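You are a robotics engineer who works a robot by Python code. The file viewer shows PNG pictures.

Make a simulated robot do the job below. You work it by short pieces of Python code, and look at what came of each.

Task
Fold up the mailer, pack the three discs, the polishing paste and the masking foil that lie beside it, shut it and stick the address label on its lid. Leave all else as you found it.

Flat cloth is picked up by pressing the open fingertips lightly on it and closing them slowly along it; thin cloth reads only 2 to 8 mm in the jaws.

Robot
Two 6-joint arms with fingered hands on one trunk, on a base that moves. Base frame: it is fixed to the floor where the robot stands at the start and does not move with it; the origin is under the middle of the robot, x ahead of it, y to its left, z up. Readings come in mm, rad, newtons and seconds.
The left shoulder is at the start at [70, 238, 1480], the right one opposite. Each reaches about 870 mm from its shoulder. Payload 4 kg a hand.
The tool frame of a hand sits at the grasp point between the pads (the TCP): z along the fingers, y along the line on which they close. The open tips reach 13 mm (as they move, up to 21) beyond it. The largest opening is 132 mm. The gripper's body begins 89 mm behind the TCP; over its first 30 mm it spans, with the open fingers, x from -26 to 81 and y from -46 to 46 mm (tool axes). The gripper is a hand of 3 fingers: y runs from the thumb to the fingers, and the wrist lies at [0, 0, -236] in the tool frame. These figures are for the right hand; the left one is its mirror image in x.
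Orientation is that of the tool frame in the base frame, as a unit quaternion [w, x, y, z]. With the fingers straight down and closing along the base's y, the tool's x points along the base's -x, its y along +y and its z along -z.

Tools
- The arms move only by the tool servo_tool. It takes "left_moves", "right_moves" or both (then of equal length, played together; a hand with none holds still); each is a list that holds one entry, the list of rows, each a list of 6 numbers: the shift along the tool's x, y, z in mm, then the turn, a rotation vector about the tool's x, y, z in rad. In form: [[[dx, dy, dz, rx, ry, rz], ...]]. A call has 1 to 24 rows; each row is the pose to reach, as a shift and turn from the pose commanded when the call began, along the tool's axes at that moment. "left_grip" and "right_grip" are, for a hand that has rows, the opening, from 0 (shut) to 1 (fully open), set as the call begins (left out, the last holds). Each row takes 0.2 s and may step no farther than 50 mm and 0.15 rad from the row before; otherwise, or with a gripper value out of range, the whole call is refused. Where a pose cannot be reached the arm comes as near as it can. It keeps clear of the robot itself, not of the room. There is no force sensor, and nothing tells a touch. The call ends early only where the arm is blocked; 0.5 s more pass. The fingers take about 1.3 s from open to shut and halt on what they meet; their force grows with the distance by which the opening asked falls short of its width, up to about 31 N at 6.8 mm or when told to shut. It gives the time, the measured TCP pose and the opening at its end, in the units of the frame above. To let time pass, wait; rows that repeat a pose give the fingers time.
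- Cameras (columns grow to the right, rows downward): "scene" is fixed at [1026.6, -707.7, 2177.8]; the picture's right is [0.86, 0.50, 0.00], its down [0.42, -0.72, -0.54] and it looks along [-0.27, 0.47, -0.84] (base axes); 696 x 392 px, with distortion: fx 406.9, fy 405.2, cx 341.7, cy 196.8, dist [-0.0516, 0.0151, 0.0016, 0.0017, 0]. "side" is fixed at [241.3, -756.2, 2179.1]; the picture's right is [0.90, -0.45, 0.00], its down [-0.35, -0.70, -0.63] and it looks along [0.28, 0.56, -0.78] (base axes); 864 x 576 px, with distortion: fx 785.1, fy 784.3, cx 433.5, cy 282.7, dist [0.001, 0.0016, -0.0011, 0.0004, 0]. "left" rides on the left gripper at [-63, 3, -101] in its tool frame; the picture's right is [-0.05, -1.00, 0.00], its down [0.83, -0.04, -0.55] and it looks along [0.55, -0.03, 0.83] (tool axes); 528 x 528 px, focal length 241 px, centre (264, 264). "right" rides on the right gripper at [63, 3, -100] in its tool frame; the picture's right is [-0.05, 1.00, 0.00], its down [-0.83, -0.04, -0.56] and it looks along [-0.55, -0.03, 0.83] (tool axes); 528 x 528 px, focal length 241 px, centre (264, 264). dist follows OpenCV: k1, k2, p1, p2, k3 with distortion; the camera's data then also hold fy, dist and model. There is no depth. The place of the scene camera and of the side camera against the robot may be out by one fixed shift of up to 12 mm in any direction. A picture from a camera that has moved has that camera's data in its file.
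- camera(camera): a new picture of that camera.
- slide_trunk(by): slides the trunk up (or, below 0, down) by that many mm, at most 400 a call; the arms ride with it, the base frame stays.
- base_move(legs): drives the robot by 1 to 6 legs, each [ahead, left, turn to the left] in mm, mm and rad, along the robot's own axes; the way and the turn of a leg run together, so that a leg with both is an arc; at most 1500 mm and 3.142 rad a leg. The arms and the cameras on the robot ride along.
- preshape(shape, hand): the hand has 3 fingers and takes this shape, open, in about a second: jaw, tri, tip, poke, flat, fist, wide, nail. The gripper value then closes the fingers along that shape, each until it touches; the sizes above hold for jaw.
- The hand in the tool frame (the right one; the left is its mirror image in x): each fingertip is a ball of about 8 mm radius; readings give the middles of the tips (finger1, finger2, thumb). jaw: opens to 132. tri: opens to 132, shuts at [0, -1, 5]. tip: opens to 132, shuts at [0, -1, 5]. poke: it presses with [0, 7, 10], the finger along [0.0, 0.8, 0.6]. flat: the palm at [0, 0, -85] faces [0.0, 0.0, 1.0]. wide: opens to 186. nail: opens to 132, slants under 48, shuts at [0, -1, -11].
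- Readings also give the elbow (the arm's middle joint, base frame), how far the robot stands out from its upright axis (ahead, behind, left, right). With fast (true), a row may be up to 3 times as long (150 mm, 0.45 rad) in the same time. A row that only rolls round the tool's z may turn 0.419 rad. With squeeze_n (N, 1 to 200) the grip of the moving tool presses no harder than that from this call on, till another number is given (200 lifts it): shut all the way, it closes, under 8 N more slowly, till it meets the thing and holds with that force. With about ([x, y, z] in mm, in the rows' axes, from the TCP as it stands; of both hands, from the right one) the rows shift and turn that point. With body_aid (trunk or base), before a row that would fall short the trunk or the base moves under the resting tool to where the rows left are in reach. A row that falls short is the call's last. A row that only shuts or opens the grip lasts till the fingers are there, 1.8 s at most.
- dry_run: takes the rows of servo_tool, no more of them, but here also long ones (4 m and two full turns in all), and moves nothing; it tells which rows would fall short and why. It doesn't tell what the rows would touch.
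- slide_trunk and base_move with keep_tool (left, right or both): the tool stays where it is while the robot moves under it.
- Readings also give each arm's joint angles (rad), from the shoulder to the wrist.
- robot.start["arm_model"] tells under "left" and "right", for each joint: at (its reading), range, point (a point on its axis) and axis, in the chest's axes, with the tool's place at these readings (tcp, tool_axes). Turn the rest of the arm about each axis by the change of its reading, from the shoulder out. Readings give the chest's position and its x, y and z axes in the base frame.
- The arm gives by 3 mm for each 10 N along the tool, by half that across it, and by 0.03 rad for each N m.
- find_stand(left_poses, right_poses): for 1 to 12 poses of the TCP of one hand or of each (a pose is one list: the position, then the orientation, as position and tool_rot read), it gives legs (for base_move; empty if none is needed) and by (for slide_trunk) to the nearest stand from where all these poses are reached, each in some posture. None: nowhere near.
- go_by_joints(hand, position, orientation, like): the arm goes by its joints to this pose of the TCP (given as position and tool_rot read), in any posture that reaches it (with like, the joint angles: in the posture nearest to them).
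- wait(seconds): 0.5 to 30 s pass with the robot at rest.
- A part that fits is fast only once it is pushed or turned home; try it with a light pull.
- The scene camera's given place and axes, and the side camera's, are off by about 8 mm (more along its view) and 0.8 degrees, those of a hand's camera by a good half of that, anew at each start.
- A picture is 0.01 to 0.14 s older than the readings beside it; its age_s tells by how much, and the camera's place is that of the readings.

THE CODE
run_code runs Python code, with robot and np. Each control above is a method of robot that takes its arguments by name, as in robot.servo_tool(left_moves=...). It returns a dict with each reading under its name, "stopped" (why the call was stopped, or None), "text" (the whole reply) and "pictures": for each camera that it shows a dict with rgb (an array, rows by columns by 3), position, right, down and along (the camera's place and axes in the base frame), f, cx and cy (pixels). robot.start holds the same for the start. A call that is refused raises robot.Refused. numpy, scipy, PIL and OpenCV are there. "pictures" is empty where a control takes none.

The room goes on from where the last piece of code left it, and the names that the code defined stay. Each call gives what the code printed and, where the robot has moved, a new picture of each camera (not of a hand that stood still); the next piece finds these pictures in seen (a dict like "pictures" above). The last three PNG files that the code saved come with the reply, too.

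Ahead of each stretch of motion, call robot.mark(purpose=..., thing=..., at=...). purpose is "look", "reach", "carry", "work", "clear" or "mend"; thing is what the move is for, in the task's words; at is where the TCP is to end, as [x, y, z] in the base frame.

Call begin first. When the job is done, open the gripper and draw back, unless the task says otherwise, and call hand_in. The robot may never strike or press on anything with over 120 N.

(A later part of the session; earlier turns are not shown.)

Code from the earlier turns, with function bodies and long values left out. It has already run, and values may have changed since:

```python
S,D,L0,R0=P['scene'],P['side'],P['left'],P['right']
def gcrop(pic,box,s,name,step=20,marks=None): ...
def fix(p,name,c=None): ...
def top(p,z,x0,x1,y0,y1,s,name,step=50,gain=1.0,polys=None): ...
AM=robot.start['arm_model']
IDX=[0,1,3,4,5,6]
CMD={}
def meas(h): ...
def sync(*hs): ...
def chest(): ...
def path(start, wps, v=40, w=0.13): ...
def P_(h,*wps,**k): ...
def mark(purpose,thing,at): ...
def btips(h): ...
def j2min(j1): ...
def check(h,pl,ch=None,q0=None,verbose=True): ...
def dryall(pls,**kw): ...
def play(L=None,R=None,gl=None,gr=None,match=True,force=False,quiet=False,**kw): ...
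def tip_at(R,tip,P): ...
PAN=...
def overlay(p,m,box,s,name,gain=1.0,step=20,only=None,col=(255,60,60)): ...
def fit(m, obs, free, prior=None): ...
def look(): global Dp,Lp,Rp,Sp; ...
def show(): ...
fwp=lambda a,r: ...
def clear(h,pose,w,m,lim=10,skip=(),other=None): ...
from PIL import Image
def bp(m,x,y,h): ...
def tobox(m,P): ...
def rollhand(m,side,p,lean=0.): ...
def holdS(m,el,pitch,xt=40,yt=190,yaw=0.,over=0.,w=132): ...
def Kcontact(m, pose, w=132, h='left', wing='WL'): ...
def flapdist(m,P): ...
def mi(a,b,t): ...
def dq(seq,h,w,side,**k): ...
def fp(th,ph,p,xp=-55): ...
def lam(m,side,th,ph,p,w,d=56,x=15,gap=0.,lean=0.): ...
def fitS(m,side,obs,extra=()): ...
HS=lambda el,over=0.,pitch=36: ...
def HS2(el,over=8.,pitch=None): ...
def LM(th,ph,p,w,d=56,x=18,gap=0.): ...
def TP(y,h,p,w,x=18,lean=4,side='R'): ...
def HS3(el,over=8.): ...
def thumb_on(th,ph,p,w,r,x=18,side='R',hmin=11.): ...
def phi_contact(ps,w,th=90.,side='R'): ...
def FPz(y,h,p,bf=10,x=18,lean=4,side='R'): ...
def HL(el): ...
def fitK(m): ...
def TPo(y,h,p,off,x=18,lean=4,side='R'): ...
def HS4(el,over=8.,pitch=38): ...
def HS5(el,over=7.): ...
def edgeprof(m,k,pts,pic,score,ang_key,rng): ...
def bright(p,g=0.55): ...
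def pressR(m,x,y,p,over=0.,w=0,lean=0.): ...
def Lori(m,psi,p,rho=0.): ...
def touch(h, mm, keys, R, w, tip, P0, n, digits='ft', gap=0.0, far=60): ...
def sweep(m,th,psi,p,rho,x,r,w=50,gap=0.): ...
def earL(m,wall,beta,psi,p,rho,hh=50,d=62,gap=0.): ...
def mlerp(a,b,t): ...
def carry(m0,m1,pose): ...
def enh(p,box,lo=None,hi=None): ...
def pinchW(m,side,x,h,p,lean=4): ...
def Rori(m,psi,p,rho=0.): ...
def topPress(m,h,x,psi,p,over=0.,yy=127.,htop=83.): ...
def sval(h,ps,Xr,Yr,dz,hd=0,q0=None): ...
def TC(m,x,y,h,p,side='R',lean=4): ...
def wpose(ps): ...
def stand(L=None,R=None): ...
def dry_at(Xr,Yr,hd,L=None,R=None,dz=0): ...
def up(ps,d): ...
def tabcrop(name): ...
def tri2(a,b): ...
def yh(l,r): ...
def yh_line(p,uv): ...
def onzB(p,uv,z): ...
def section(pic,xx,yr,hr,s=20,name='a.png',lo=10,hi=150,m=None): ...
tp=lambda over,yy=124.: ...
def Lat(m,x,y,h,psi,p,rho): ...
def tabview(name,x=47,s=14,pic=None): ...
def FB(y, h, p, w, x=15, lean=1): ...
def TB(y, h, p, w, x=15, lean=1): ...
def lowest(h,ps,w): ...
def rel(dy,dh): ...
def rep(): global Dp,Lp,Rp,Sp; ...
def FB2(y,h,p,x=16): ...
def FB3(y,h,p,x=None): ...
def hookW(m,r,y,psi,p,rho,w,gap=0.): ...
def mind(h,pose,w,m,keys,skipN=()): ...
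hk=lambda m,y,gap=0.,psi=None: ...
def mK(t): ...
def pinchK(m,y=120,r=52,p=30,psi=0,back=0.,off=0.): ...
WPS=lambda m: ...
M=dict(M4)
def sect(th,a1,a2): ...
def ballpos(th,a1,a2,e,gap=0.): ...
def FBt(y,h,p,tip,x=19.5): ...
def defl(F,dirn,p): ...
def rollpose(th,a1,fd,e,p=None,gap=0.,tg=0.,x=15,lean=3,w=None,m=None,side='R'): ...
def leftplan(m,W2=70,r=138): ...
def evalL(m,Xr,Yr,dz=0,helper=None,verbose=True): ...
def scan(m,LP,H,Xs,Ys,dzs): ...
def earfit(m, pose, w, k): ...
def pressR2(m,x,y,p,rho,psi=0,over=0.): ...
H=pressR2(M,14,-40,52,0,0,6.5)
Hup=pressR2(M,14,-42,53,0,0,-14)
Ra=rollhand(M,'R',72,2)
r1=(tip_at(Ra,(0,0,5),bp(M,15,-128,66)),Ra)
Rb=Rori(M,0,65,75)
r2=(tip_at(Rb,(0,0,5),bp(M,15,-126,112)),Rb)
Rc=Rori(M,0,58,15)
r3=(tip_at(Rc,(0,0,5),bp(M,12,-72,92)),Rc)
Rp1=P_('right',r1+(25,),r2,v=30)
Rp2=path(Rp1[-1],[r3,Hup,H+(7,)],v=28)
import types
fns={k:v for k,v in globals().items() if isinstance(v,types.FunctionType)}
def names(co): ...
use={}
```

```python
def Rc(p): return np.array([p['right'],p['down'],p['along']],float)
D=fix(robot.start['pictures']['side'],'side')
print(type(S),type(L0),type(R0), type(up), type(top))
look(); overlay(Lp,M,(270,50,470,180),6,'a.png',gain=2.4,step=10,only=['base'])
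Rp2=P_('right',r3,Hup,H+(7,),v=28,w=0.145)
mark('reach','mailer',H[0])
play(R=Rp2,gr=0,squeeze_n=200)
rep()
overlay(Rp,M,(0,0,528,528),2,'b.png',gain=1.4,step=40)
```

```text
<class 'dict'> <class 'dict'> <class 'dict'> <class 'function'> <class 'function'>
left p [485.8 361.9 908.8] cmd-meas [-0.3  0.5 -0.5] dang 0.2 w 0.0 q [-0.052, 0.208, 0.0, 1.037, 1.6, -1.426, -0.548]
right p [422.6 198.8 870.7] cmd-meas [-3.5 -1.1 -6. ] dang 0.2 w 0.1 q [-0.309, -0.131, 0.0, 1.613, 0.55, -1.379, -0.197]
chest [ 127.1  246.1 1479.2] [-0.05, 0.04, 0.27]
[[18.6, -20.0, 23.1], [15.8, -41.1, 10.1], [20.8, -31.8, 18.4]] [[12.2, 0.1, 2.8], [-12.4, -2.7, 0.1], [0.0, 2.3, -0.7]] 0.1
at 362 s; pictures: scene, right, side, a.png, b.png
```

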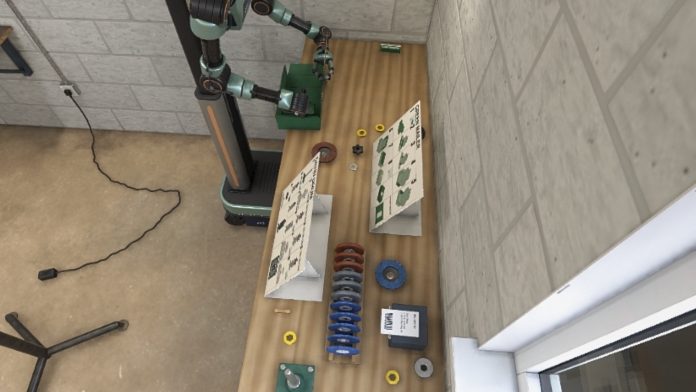

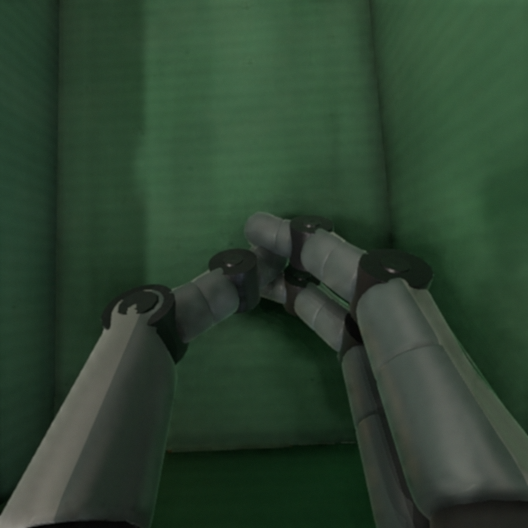

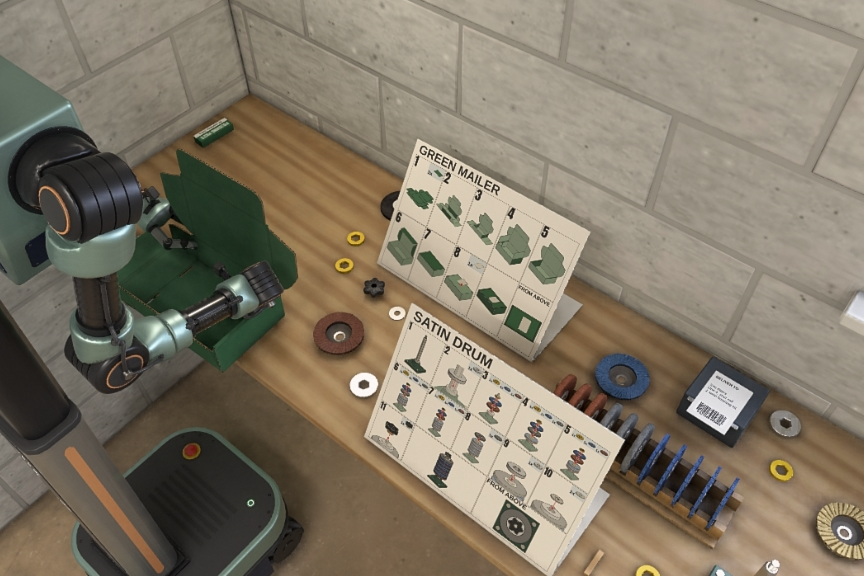

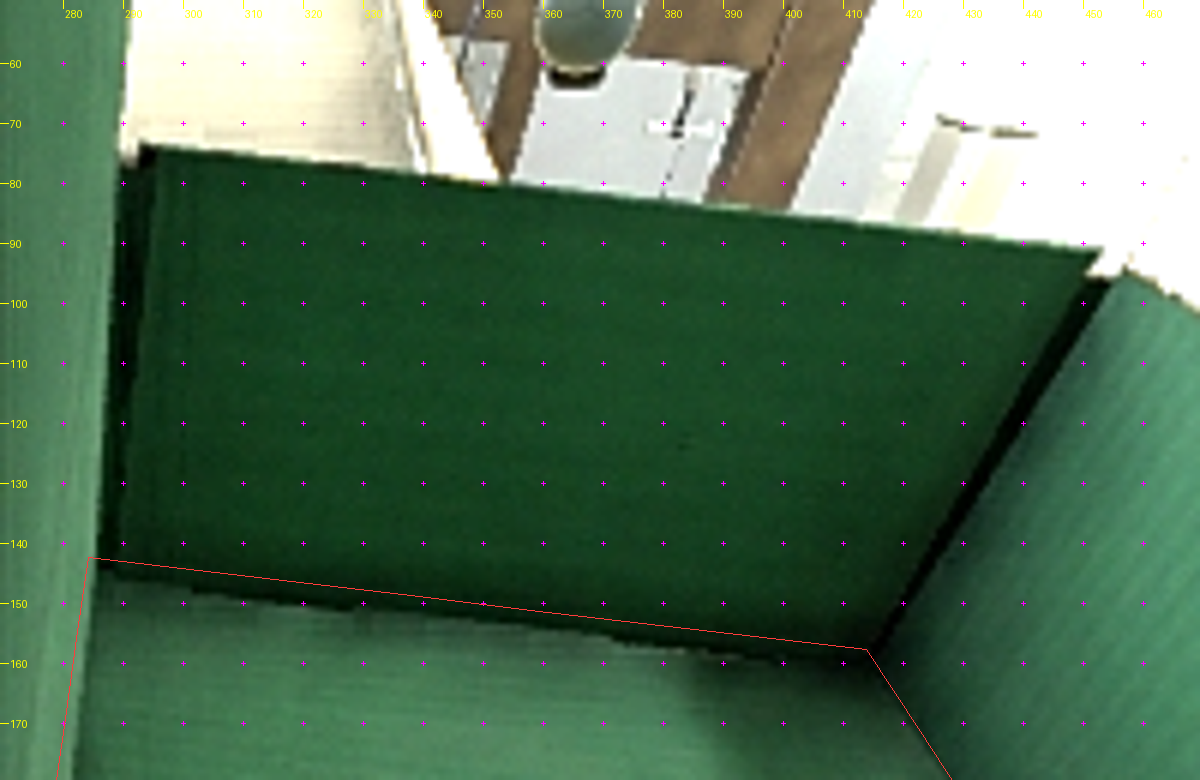

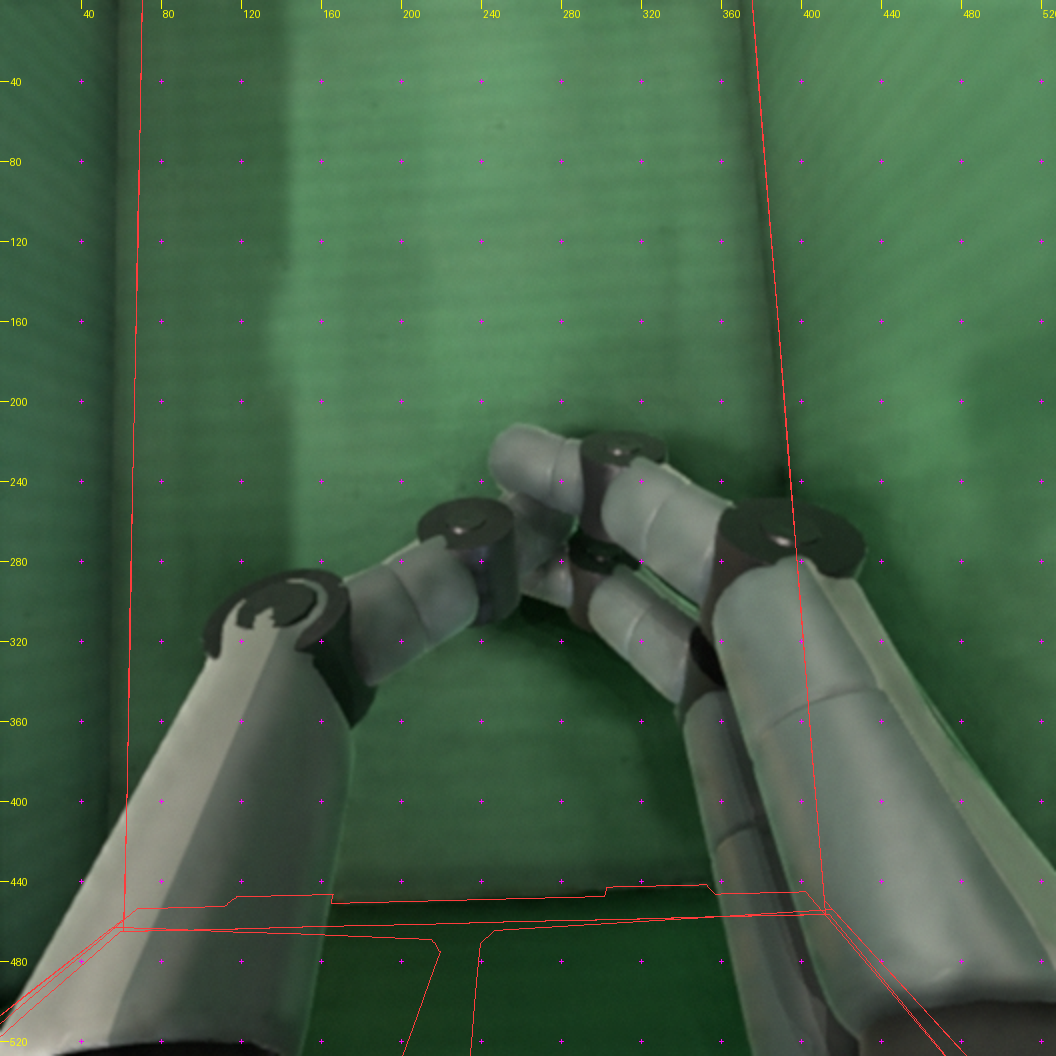

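```python
gcrop(enh(Rp,(160,400,380,490),8,90),(160,400,380,490),6,'a.png',step=10)
overlay(Lp,M,(0,0,528,528),2,'b.png',gain=1.5,step=40)
```

```text
at 362 s; pictures: a.png, b.png
```

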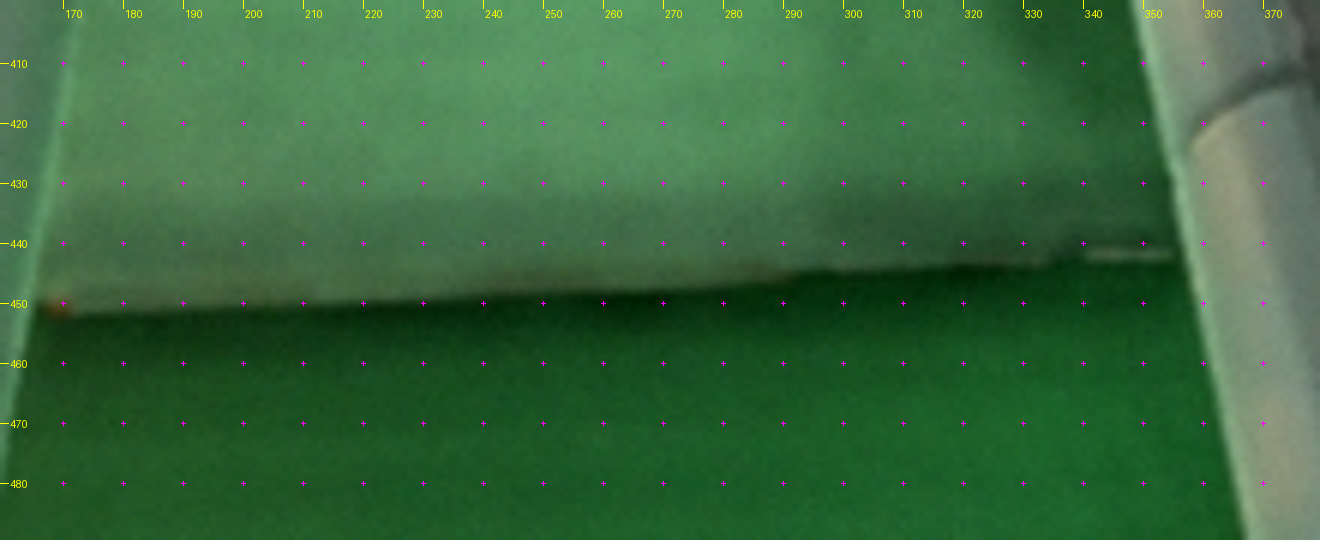

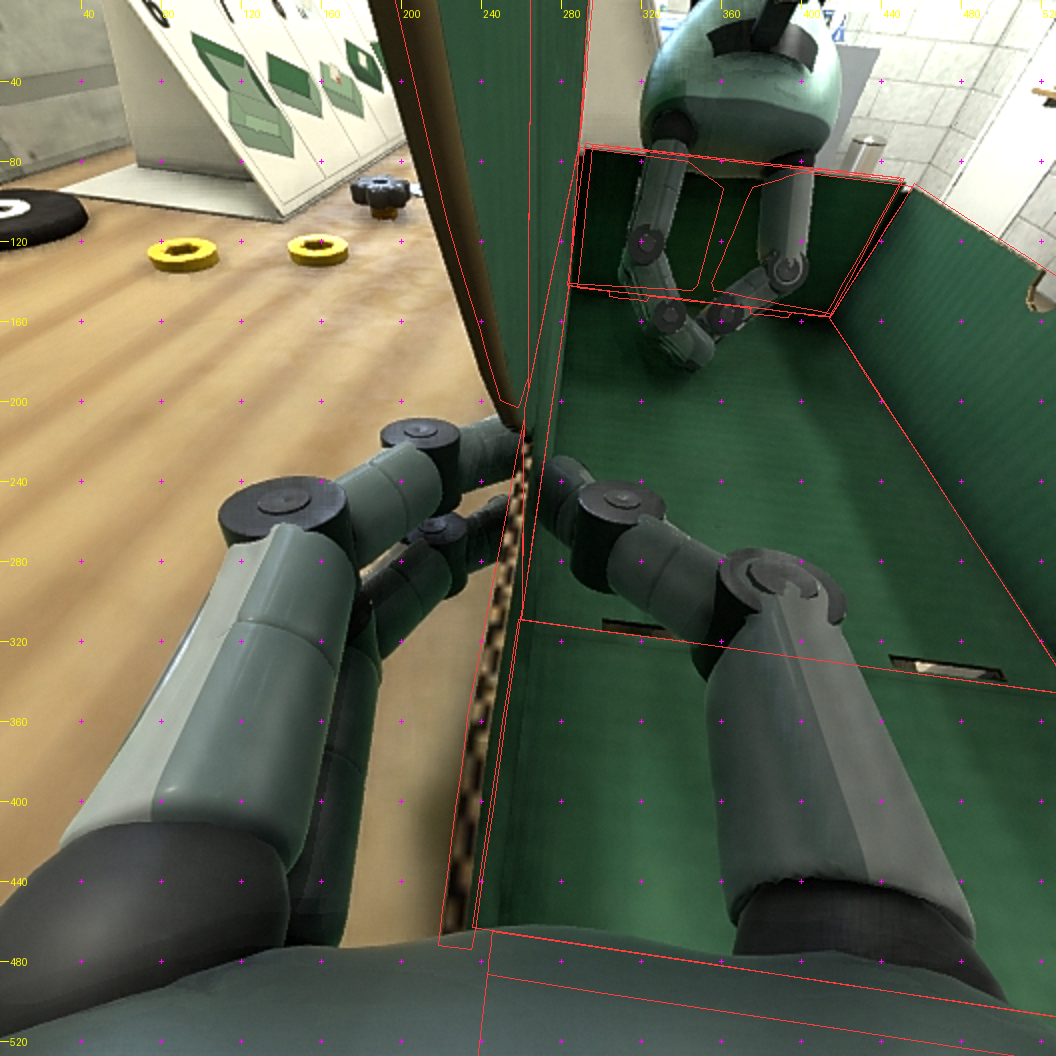

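```python
M.update(x=402,K=86.5)
E=[(90,150,56,2,17,0),(82,178,55,-2,21,0),(50,188,52,-12,24,0),(5,196,50,-24,26,0),(-38,199,48,-29,27,0),(-34,182,48,-18,27,0),(-10,168,47,-6,26,0)]
pl=P_('left',Lat(M,*E[0])+(8,),*[Lat(M,*e) for e in E[1:]],v=20,w=0.09)
for i,ps in enumerate(pl): print(np.round(tobox(M,ps[0])),clear('left',ps,min(132,22*(i+1)+20),dict(M,eKL=0 if i<6 else 90),lim=5))
mark('work','mailer',pl[-1][0])
play(L=pl,gl=1.0,squeeze_n=200)
look(); overlay(Lp,dict(M,eKL=66,eFL=25),(0,0,528,528),2,'a.png',gain=1.5,step=40)
```

```text
[ 89. 137.  56.] []
[ 89. 143.  56.] []
[ 90. 150.  56.] []
[ 86. 164.  56.] []
[ 82. 178.  55.] []
[ 71. 181.  54.] []
[ 61. 185.  53.] []
[ 50. 188.  52.] []
[ 35. 191.  51.] []
[ 20. 193.  51.] []
[  5. 196.  50.] []
[ -9. 197.  49.] []
[-24. 198.  49.] []
[-38. 199.  48.] []
[-37. 193.  48.] []
[-35. 188.  48.] ['eFL:tdist 2']
[-34. 182.  48.] ['eFL:tmid -5']
[-26. 177.  48.] ['eFL:tmid -10']
[-18. 173.  47.] ['eFL:ttip -8']
[-10. 168.  47.] ['eFL:ttip -3']
left p [386.  397.9 899.6] cmd-meas [ 0.1 -0.8  0.3] dang 0.3 w 130.9 q [-0.278, 0.304, 0.0, 1.34, 1.438, -1.485, -0.513]
right p [418.3 196.6 867. ] cmd-meas [ 0.8  1.  -2.3] dang 0.4 w 0.1 q [-0.311, -0.127, 0.0, 1.609, 0.545, -1.382, -0.194]
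chest [ 124.2  245.3 1479.1] [-0.02, -0.02, 0.27]
at 368 s; pictures: scene, right, left, side, a.png
```

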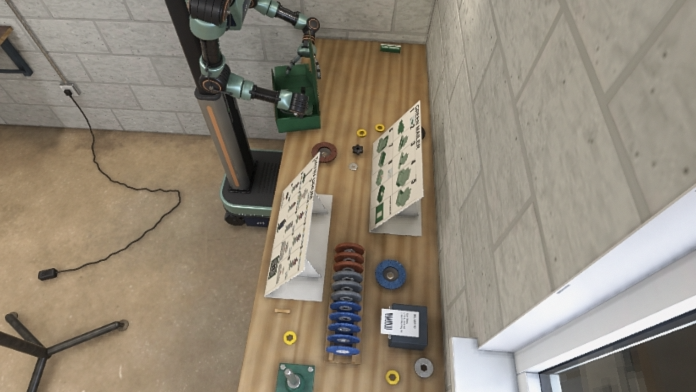

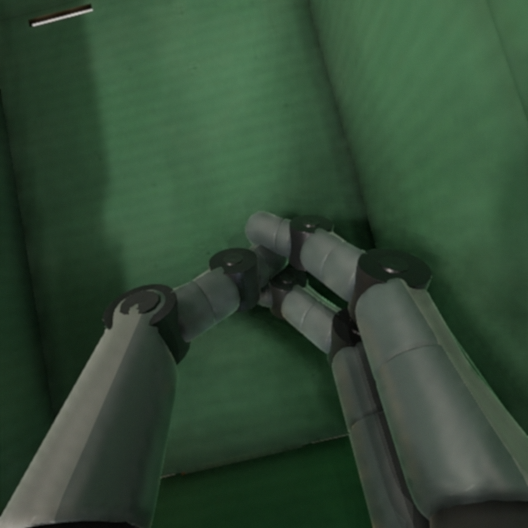

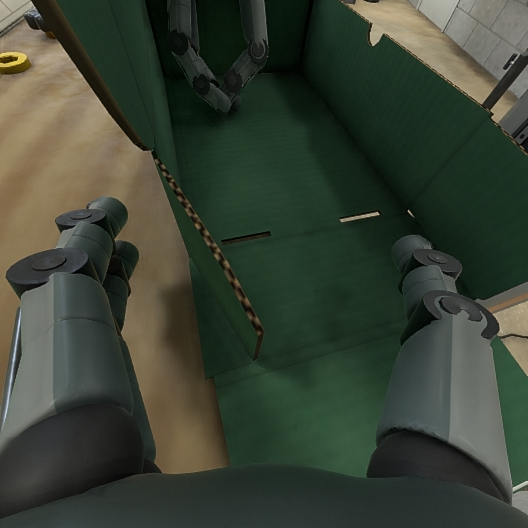

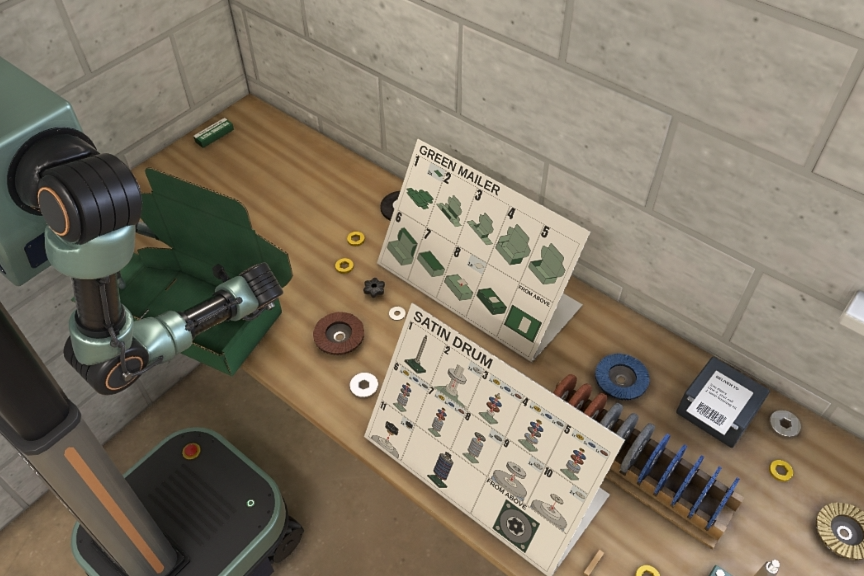

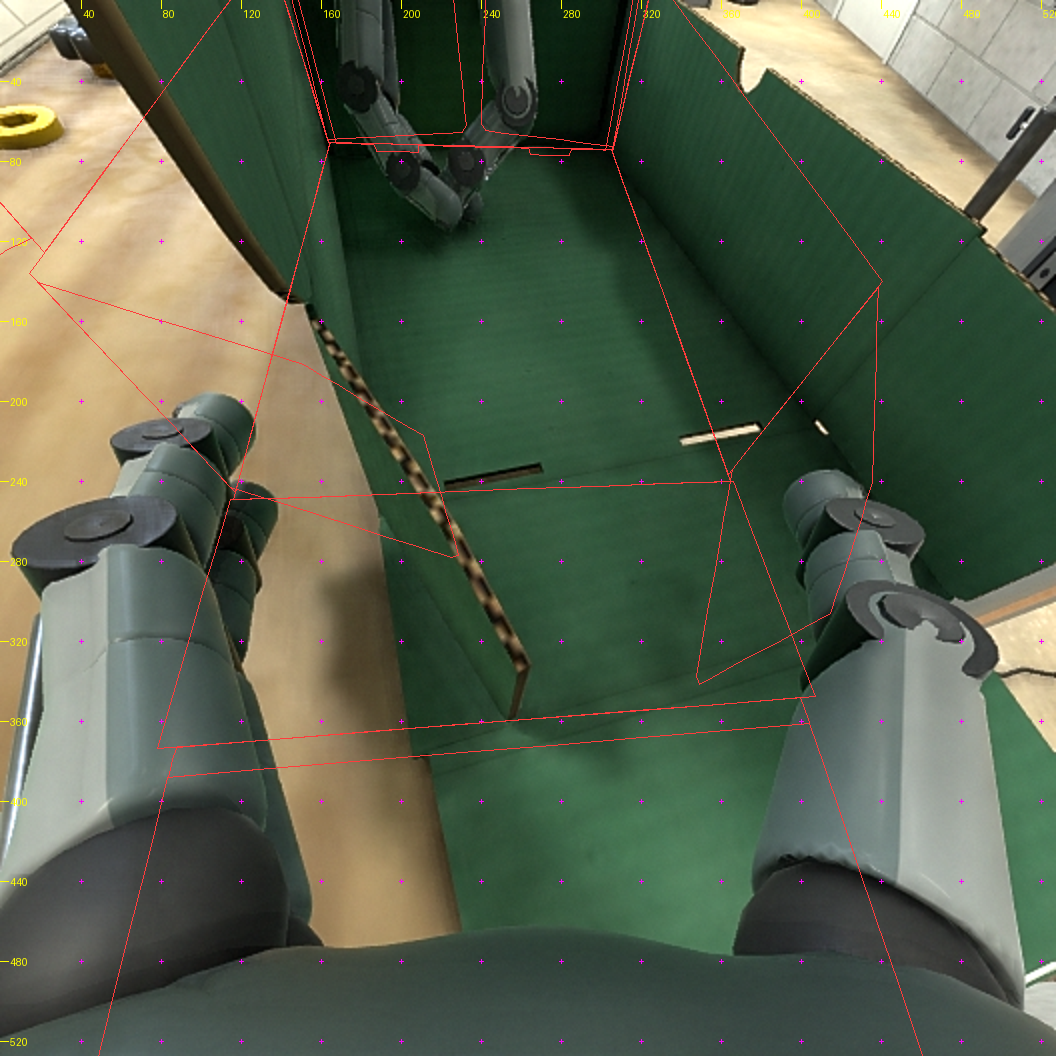

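```python
rep()
gcrop(enh(Lp,(130,20,528,380),5,130),(130,20,528,380),3.2,'a.png',step=20)
gcrop(enh(Dp,(110,150,310,390),5,170),(110,150,310,390),5,'c.png',step=10)
gcrop(enh(Rp,(0,0,200,100),5,130),(0,0,200,100),5,'b.png',step=10)
```

```text
[[15.3, -22.0, 19.4], [5.7, -44.9, 9.6], [17.5, -33.8, 14.6]] [[12.2, 0.1, 2.8], [-11.9, -9.5, -3.4], [0.0, 2.3, -0.7]] 0.1
at 370 s; pictures: a.png, c.png, b.png
```

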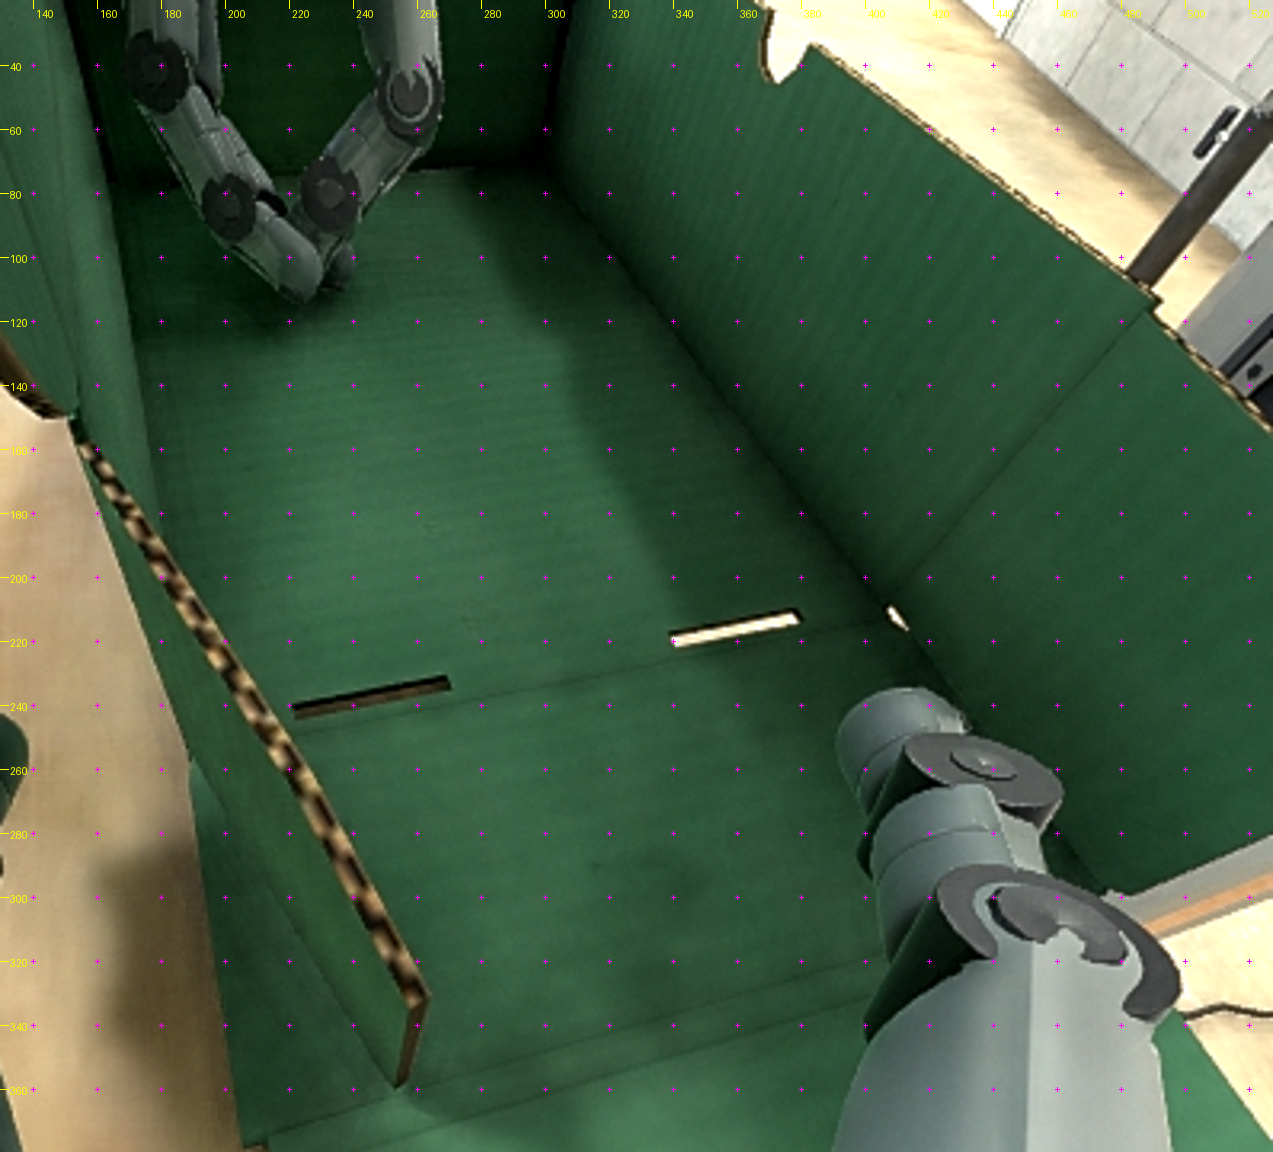

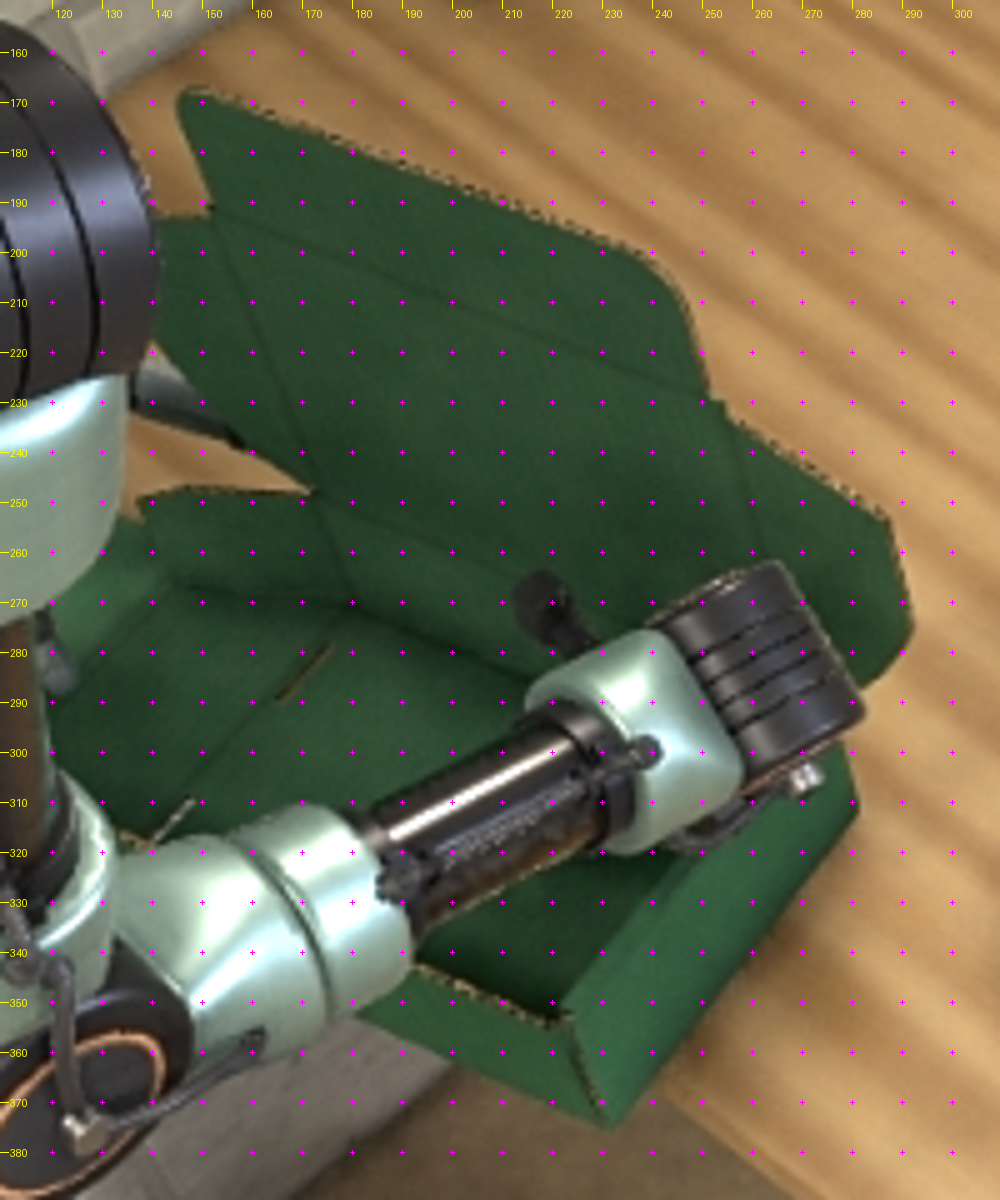

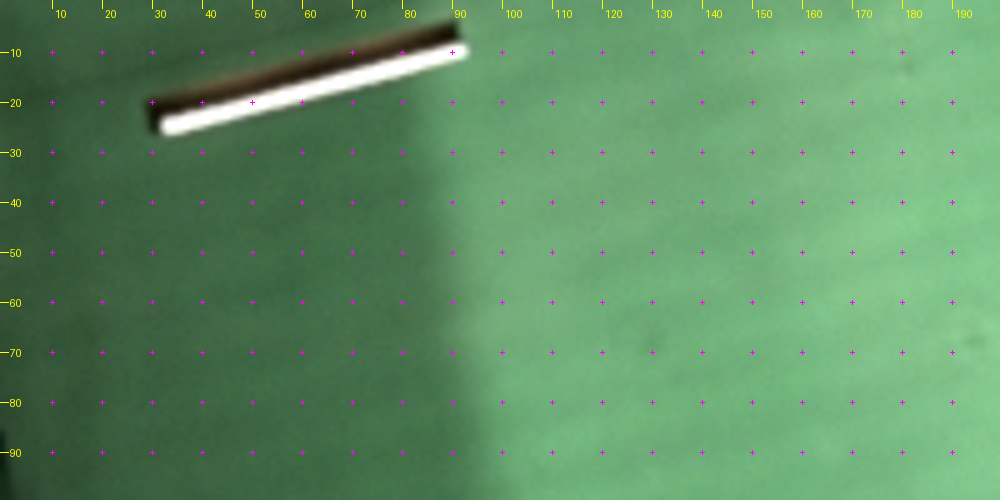

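```python
obs=[(Lp,'base',(32.5,126.5),(269.8,232.5)),(Lp,'base',(62.5,126.5),(221.3,241.7)),(Lp,'base',(-32.5,126.5),(339.5,219)),(Lp,'base',(-62.5,126.5),(379,212)),
(Lp,'F',(-165.5,129.3),(492,113)),(Lp,'eKL',(161,191),(262,331)),(Lp,'eKL',(149,214),(254.5,359)),(Lp,'SL',(89.5,210.5),(205,378)),(Lp,'base',(-88.5,-125),(300,73)),(Lp,'base',(88.5,-125),(165,76.5)),
(Rp,'base',(-32.5,126.5),(92,7.5)),(Rp,'base',(-62.5,126.5),(29,23)),
(Dp,'lid',(342,122),(152,191)),(Dp,'lid',(342,-122),(254,230)),(Dp,'WR',(312,-191),(287,253.5)),(Dp,'F',(-165.5,-129.3),(222,354)),(Dp,'base',(-88.5,-132.5),(232,375.5)),(Dp,'base',(88.5,-132.5),(281.5,311.5))]
M=fit(dict(M,rz=15,x=393,eKL=12),obs,['x','y','rz','K','F','eKL','lid'])
overlay(Lp,M,(0,0,528,528),2,'a.png',gain=1.5,step=40)
print(np.round([tobox(M,t) for t in btips('left')],1).tolist(),np.round([tobox(M,t) for t in btips('right')],1).tolist())
print(clear('right',meas('right'),0,M,lim=10))
```

```text
{'x': 379.2, 'y': 224.9, 'rz': 13.0, 'K': 116.0, 'F': 89.2, 'eKL': -2.3, 'lid': -38.1} res [ -3.6   4.2   4.3   2.9   6.7   2.    0.8   2.5   0.1  -0.1  -5.9 -49.9   0.9  -0.4   0.4   4.6   1.8  -3.1  -2.6   2.8   0.4   4.6  14.    1.9   2.    1.
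   2.    1.5  -0.    2.5  -1.   -1.7  -1.2  -1.3  -1.8  -0.2]
[[113.4, 135.8, 55.5], [117.0, 146.2, 33.9], [-26.0, 186.0, 44.5]] [[34.1, -25.2, 19.4], [20.2, -45.8, 9.6], [33.9, -37.2, 14.6]]
['base:ftip -6', 'K:fprox -14', 'lid:fprox -13', 'SR:clip 7', 'spR:palm 3', 'IR:palm 3', 'WR:palm -3', 'bench:ftip -4']
at 370 s; pictures: a.png
```

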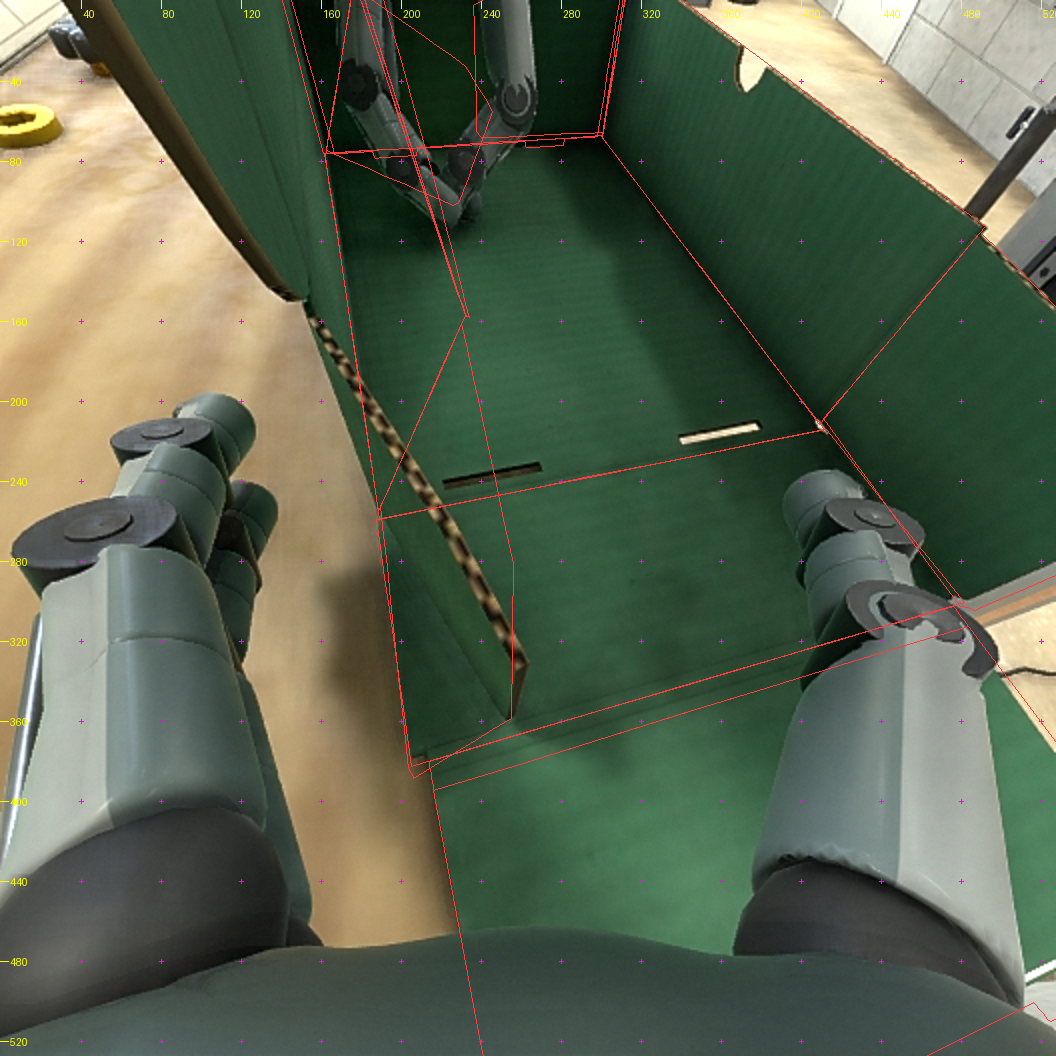

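```python
obs[5]=(Lp,'eKL',(149,214),(262,331)); obs[6]=(Lp,'eKL',(95,214),(254.5,359)); obs.append((Lp,'K',(165,129.3),(152,152)))
M=fit(dict(M,K=86.5,lid=-0.5,eKL=18),obs,['x','y','rz','K','F','eKL','lid'])
overlay(Lp,M,(0,0,528,528),2,'a.png',gain=1.5,step=40)
print(np.round([tobox(M,t) for t in btips('left')],1).tolist(),np.round([tobox(M,t) for t in btips('right')],1).tolist())
print(clear('right',meas('right'),0,M,lim=10))
```

```text
{'x': 378.5, 'y': 222.6, 'rz': 12.6, 'K': 90.8, 'F': 88.5, 'eKL': 18.6, 'lid': -0.1} res [-4.   1.6  4.   0.   6.   0.2  0.1  0.9 -0.2 -1.6  0.1  1.2  1.4  0.3 -1.  -0.8  2.9 -3.6 -0.9  1.6  0.5  7.5 14.   4.5 -0.5 -1.1 -0.2  0.3 -0.1 -0.4 -1.3
 -0.3 -1.2 -0.3 -1.3  1.  -0.1 -1.2]
[[113.6, 138.7, 55.5], [117.1, 149.2, 33.9], [-26.1, 187.9, 44.5]] [[35.4, -22.9, 19.4], [21.8, -43.6, 9.6], [35.4, -34.9, 14.6]]
['base:ftip -6', 'K:fprox 9', 'SR:clip 6', 'spR:palm 4', 'IR:palm 4', 'bench:ftip -4']
at 370 s; pictures: a.png
```

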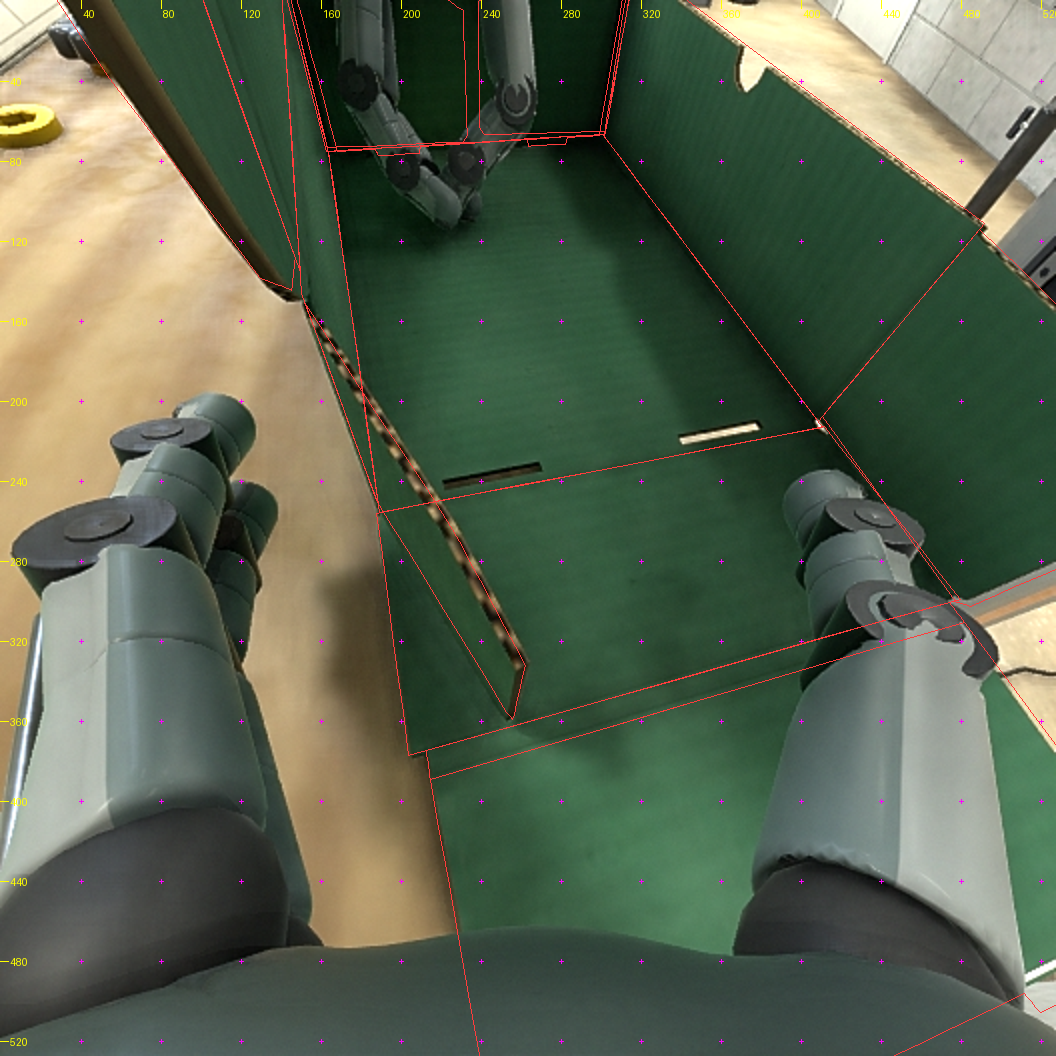

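```python
M.update(K=89,F=88)
def ev(nm,ps,mm,w,q,other=None):
    er,ym,q=check('left',[ps],q0=q,verbose=False); cp,cR=chest(); rg=np.array(AM['left']['range'])
    d=np.linalg.norm(ps[0]-ps[1][:,2]*236-cp-cR@[66,238,0])
    print('%-22s e%.0f Ymax %.0f d %.0f s %.2f mar %.2f'%(nm,er,ym,d,q[1]-j2min(q[0]),np.minimum(q-rg[:,0],rg[:,1]-q)[IDX].min()),np.round(ps[0]-ps[1][:,2]*236).tolist(),[c for c in clear('left',ps,w,mm,lim=4,other=other)]); return q
q=None; m3=dict(M,eKL=88,eFL=88); HR=('right',meas('right'),0)
for th,psi,p,rho,x,rr in ((0,25,15,0,-55,135),(0,15,12,0,-50,135),(20,15,12,5,-48,135),(40,10,10,25,-40,135),(60,3,6,55,-25,136),(80,-2,3,85,-5,138),(90,0,2,90,5,140)):
    ps,mm,who,off=sweep(m3,th,psi,p,rho,x,rr,w=70); q=ev('S%d %d'%(th,psi),ps,mm,70,q,HR)
for s in ((90,40,165,57,None),(90,75,185,56,None),(90,92,197,55,60),(90,93,215,54,62)):
    ps,mm,info=rollpose(*s,w=70,m=m3,side='L',x=15); q=ev('R%d %s'%(s[2],info[1]),ps,mm,70,q,HR)
print([ (y,round(-( (M['x']-354.5)-y*np.sin(np.radians(M['rz'])))/np.cos(np.radians(M['rz'])))) for y in (-132,0,132,210,270)])
```

```text
S0 25                  e0 Ymax 692 d 621 s 0.40 mar 0.56 [90.0, 629.0, 884.0] ['IL:fmid 0']
S0 15                  e0 Ymax 724 d 635 s 0.44 mar 0.37 [124.0, 661.0, 873.0] ['IL:fmid 0']
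S20 15                 e0 Ymax 724 d 585 s 0.51 mar 0.51 [126.0, 662.0, 925.0] ['IL:fmid 0']
S40 10                 e0 Ymax 725 d 560 s 0.54 mar 0.46 [157.0, 663.0, 949.0] ['IL:ftip -0']
S60 3                  e0 Ymax 714 d 552 s 0.53 mar 0.56 [219.0, 651.0, 954.0] ['IL:ftip -0']
S80 -2                 e0 Ymax 683 d 549 s 0.46 mar 0.51 [289.0, 621.0, 957.0] ['IL:ftip 0']
S90 0                  e0 Ymax 660 d 545 s 0.41 mar 0.55 [300.0, 598.0, 958.0] ['eKL:ttip 3', 'SL:ttip 3', 'IL:ftip -0']
R165 50.0              e0 Ymax 549 d 387 s 0.13 mar 0.38 [323.0, 480.0, 1116.0] ['eKL:ttip 1', 'SL:ttip 0', 'IL:ftip -0']
R185 56.75             e0 Ymax 517 d 392 s 0.01 mar 0.26 [329.0, 455.0, 1114.0] ['eKL:ttip 1', 'SL:ttip 0', 'IL:ftip -0']
R197 60                e0 Ymax 508 d 397 s -0.03 mar 0.23 [331.0, 446.0, 1110.0] ['SL:ttip 4', 'IL:ftip -0']
R215 62                e0 Ymax 507 d 407 s -0.02 mar 0.23 [331.0, 445.0, 1099.0] ['IL:ftip -0']
[(-132, -54), (0, -25), (132, 5), (210, 22), (270, 36)]
at 370 s; pictures: none, as the robot has not moved
```

```python
print(PAN)
look(); show()
Image.fromarray(Lp['rgb']).resize((1056,1056),Image.LANCZOS).save('l.png')
Image.fromarray(Rp['rgb']).resize((1056,1056),Image.LANCZOS).save('r.png')
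Image.fromarray(Dp['rgb']).save('d.png')
```

```text
{'base': (None, None, None, [(-88.5, -132.5), (88.5, -132.5), (88.5, 132.5), (-88.5, 132.5)]), 'F': ('base', (-88.5, 0, 0), (0, 1, 0), [(-88.5, -129.3), (-165.5, -129.3), (-165.5, 129.3), (-88.5, 129.3)]), 'K': ('base', (88.5, 0, 0), (0, -1, 0), [(88.5, -129.3), (167, -129.3), (167, 129.3), (88.5, 129.3)]), 'lid': ('K', (167, 0, 0), (0, -1, 0), [(167, -122), (342, -122), (342, 122), (167, 122)]), 'tuck': ('lid', (342, 0, 0), (0, -1, 0), [(342, -119.5), (402, -117), (411, -113), (414, -104), (414, 104), (411, 113), (402, 117), (342, 119.5)]), 'eFL': ('F', (0, 129.3, 0), (1, 0, 0), [(-91.5, 129.3), (-91.5, 211), (-95, 214), (-149, 214), (-160, 191), (-164, 129.3)]), 'eKL': ('K', (0, 129.3, 0), (1, 0, 0), [(91.5, 129.3), (91.5, 211), (95, 214), (149, 214), (161, 191), (165, 129.3)]), 'SL': ('base', (0, 132.5, 0), (1, 0, 0), [(-89.5, 132.5), (-89.5, 210.5), (89.5, 210.5), (89.5, 132.5)]), 'spL': ('SL', (0, 210.5, 0), (1, 0, 0), [(-85, 210.5), (-85, 217.5), (85, 217.5), (85, 210.5)]), 'IL': ('spL', (0, 217.5, 0), (1, 0, 0), [(-85, 217.5), (-83, 293.5), (-61, 293.5), (-60, 297), (-35, 297), (-34, 293.5), (34, 293.5), (35, 297), (60, 297), (61, 293.5), (83, 293.5), (85, 217.5)]), 'WL': ('lid', (0, 122, 0), (1, 0, 0), [(170, 122), (174, 139), (188, 158), (215, 177), (243, 191), (312, 191), (335, 122)]), 'eFR': ('F', (0, -129.3, 0), (-1, 0, 0), [(-91.5, -129.3), (-91.5, -211), (-95, -214), (-149, -214), (-160, -191), (-164, -129.3)]), 'eKR': ('K', (0, -129.3, 0), (-1, 0, 0), [(91.5, -129.3), (91.5, -211), (95, -214), (149, -214), (161, -191), (165, -129.3)]), 'SR': ('base', (0, -132.5, 0), (-1, 0, 0), [(-89.5, -132.5), (-89.5, -210.5), (89.5, -210.5), (89.5, -132.5)]), 'spR': ('SR', (0, -210.5, 0), (-1, 0, 0), [(-85, -210.5),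 (-85, -217.5), (85, -217.5), (85, -210.5)]), 'IR': ('spR', (0, -217.5, 0), (-1, 0, 0), [(-85, -217.5), (-83, -293.5), (-61, -293.5), (-60, -297), (-35, -297), (-34, -293.5), (34, -293.5), (35, -297), (60, -297), (61, -293.5), (83, -293.5), (85, -217.5)]), 'WR': ('lid', (0, -122, 0), (-1, 0, 0), [(170, -122), (174, -139), (188, -158), (215, -177), (243, -191), (312, -191), (335, -122)])}
left p [386.  397.9 899.6] cmd-meas [ 0.1 -0.8  0.3] dang 0.3 w 130.9 q [-0.278, 0.304, 0.0, 1.34, 1.438, -1.485, -0.513]
right p [418.3 196.6 867. ] cmd-meas [ 0.8  1.  -2.3] dang 0.4 w 0.1 q [-0.311, -0.127, 0.0, 1.609, 0.545, -1.382, -0.194]
chest [ 124.2  245.3 1479.1] [-0.02, -0.02, 0.27]
at 372 s; pictures: l.png, r.png, d.png
```

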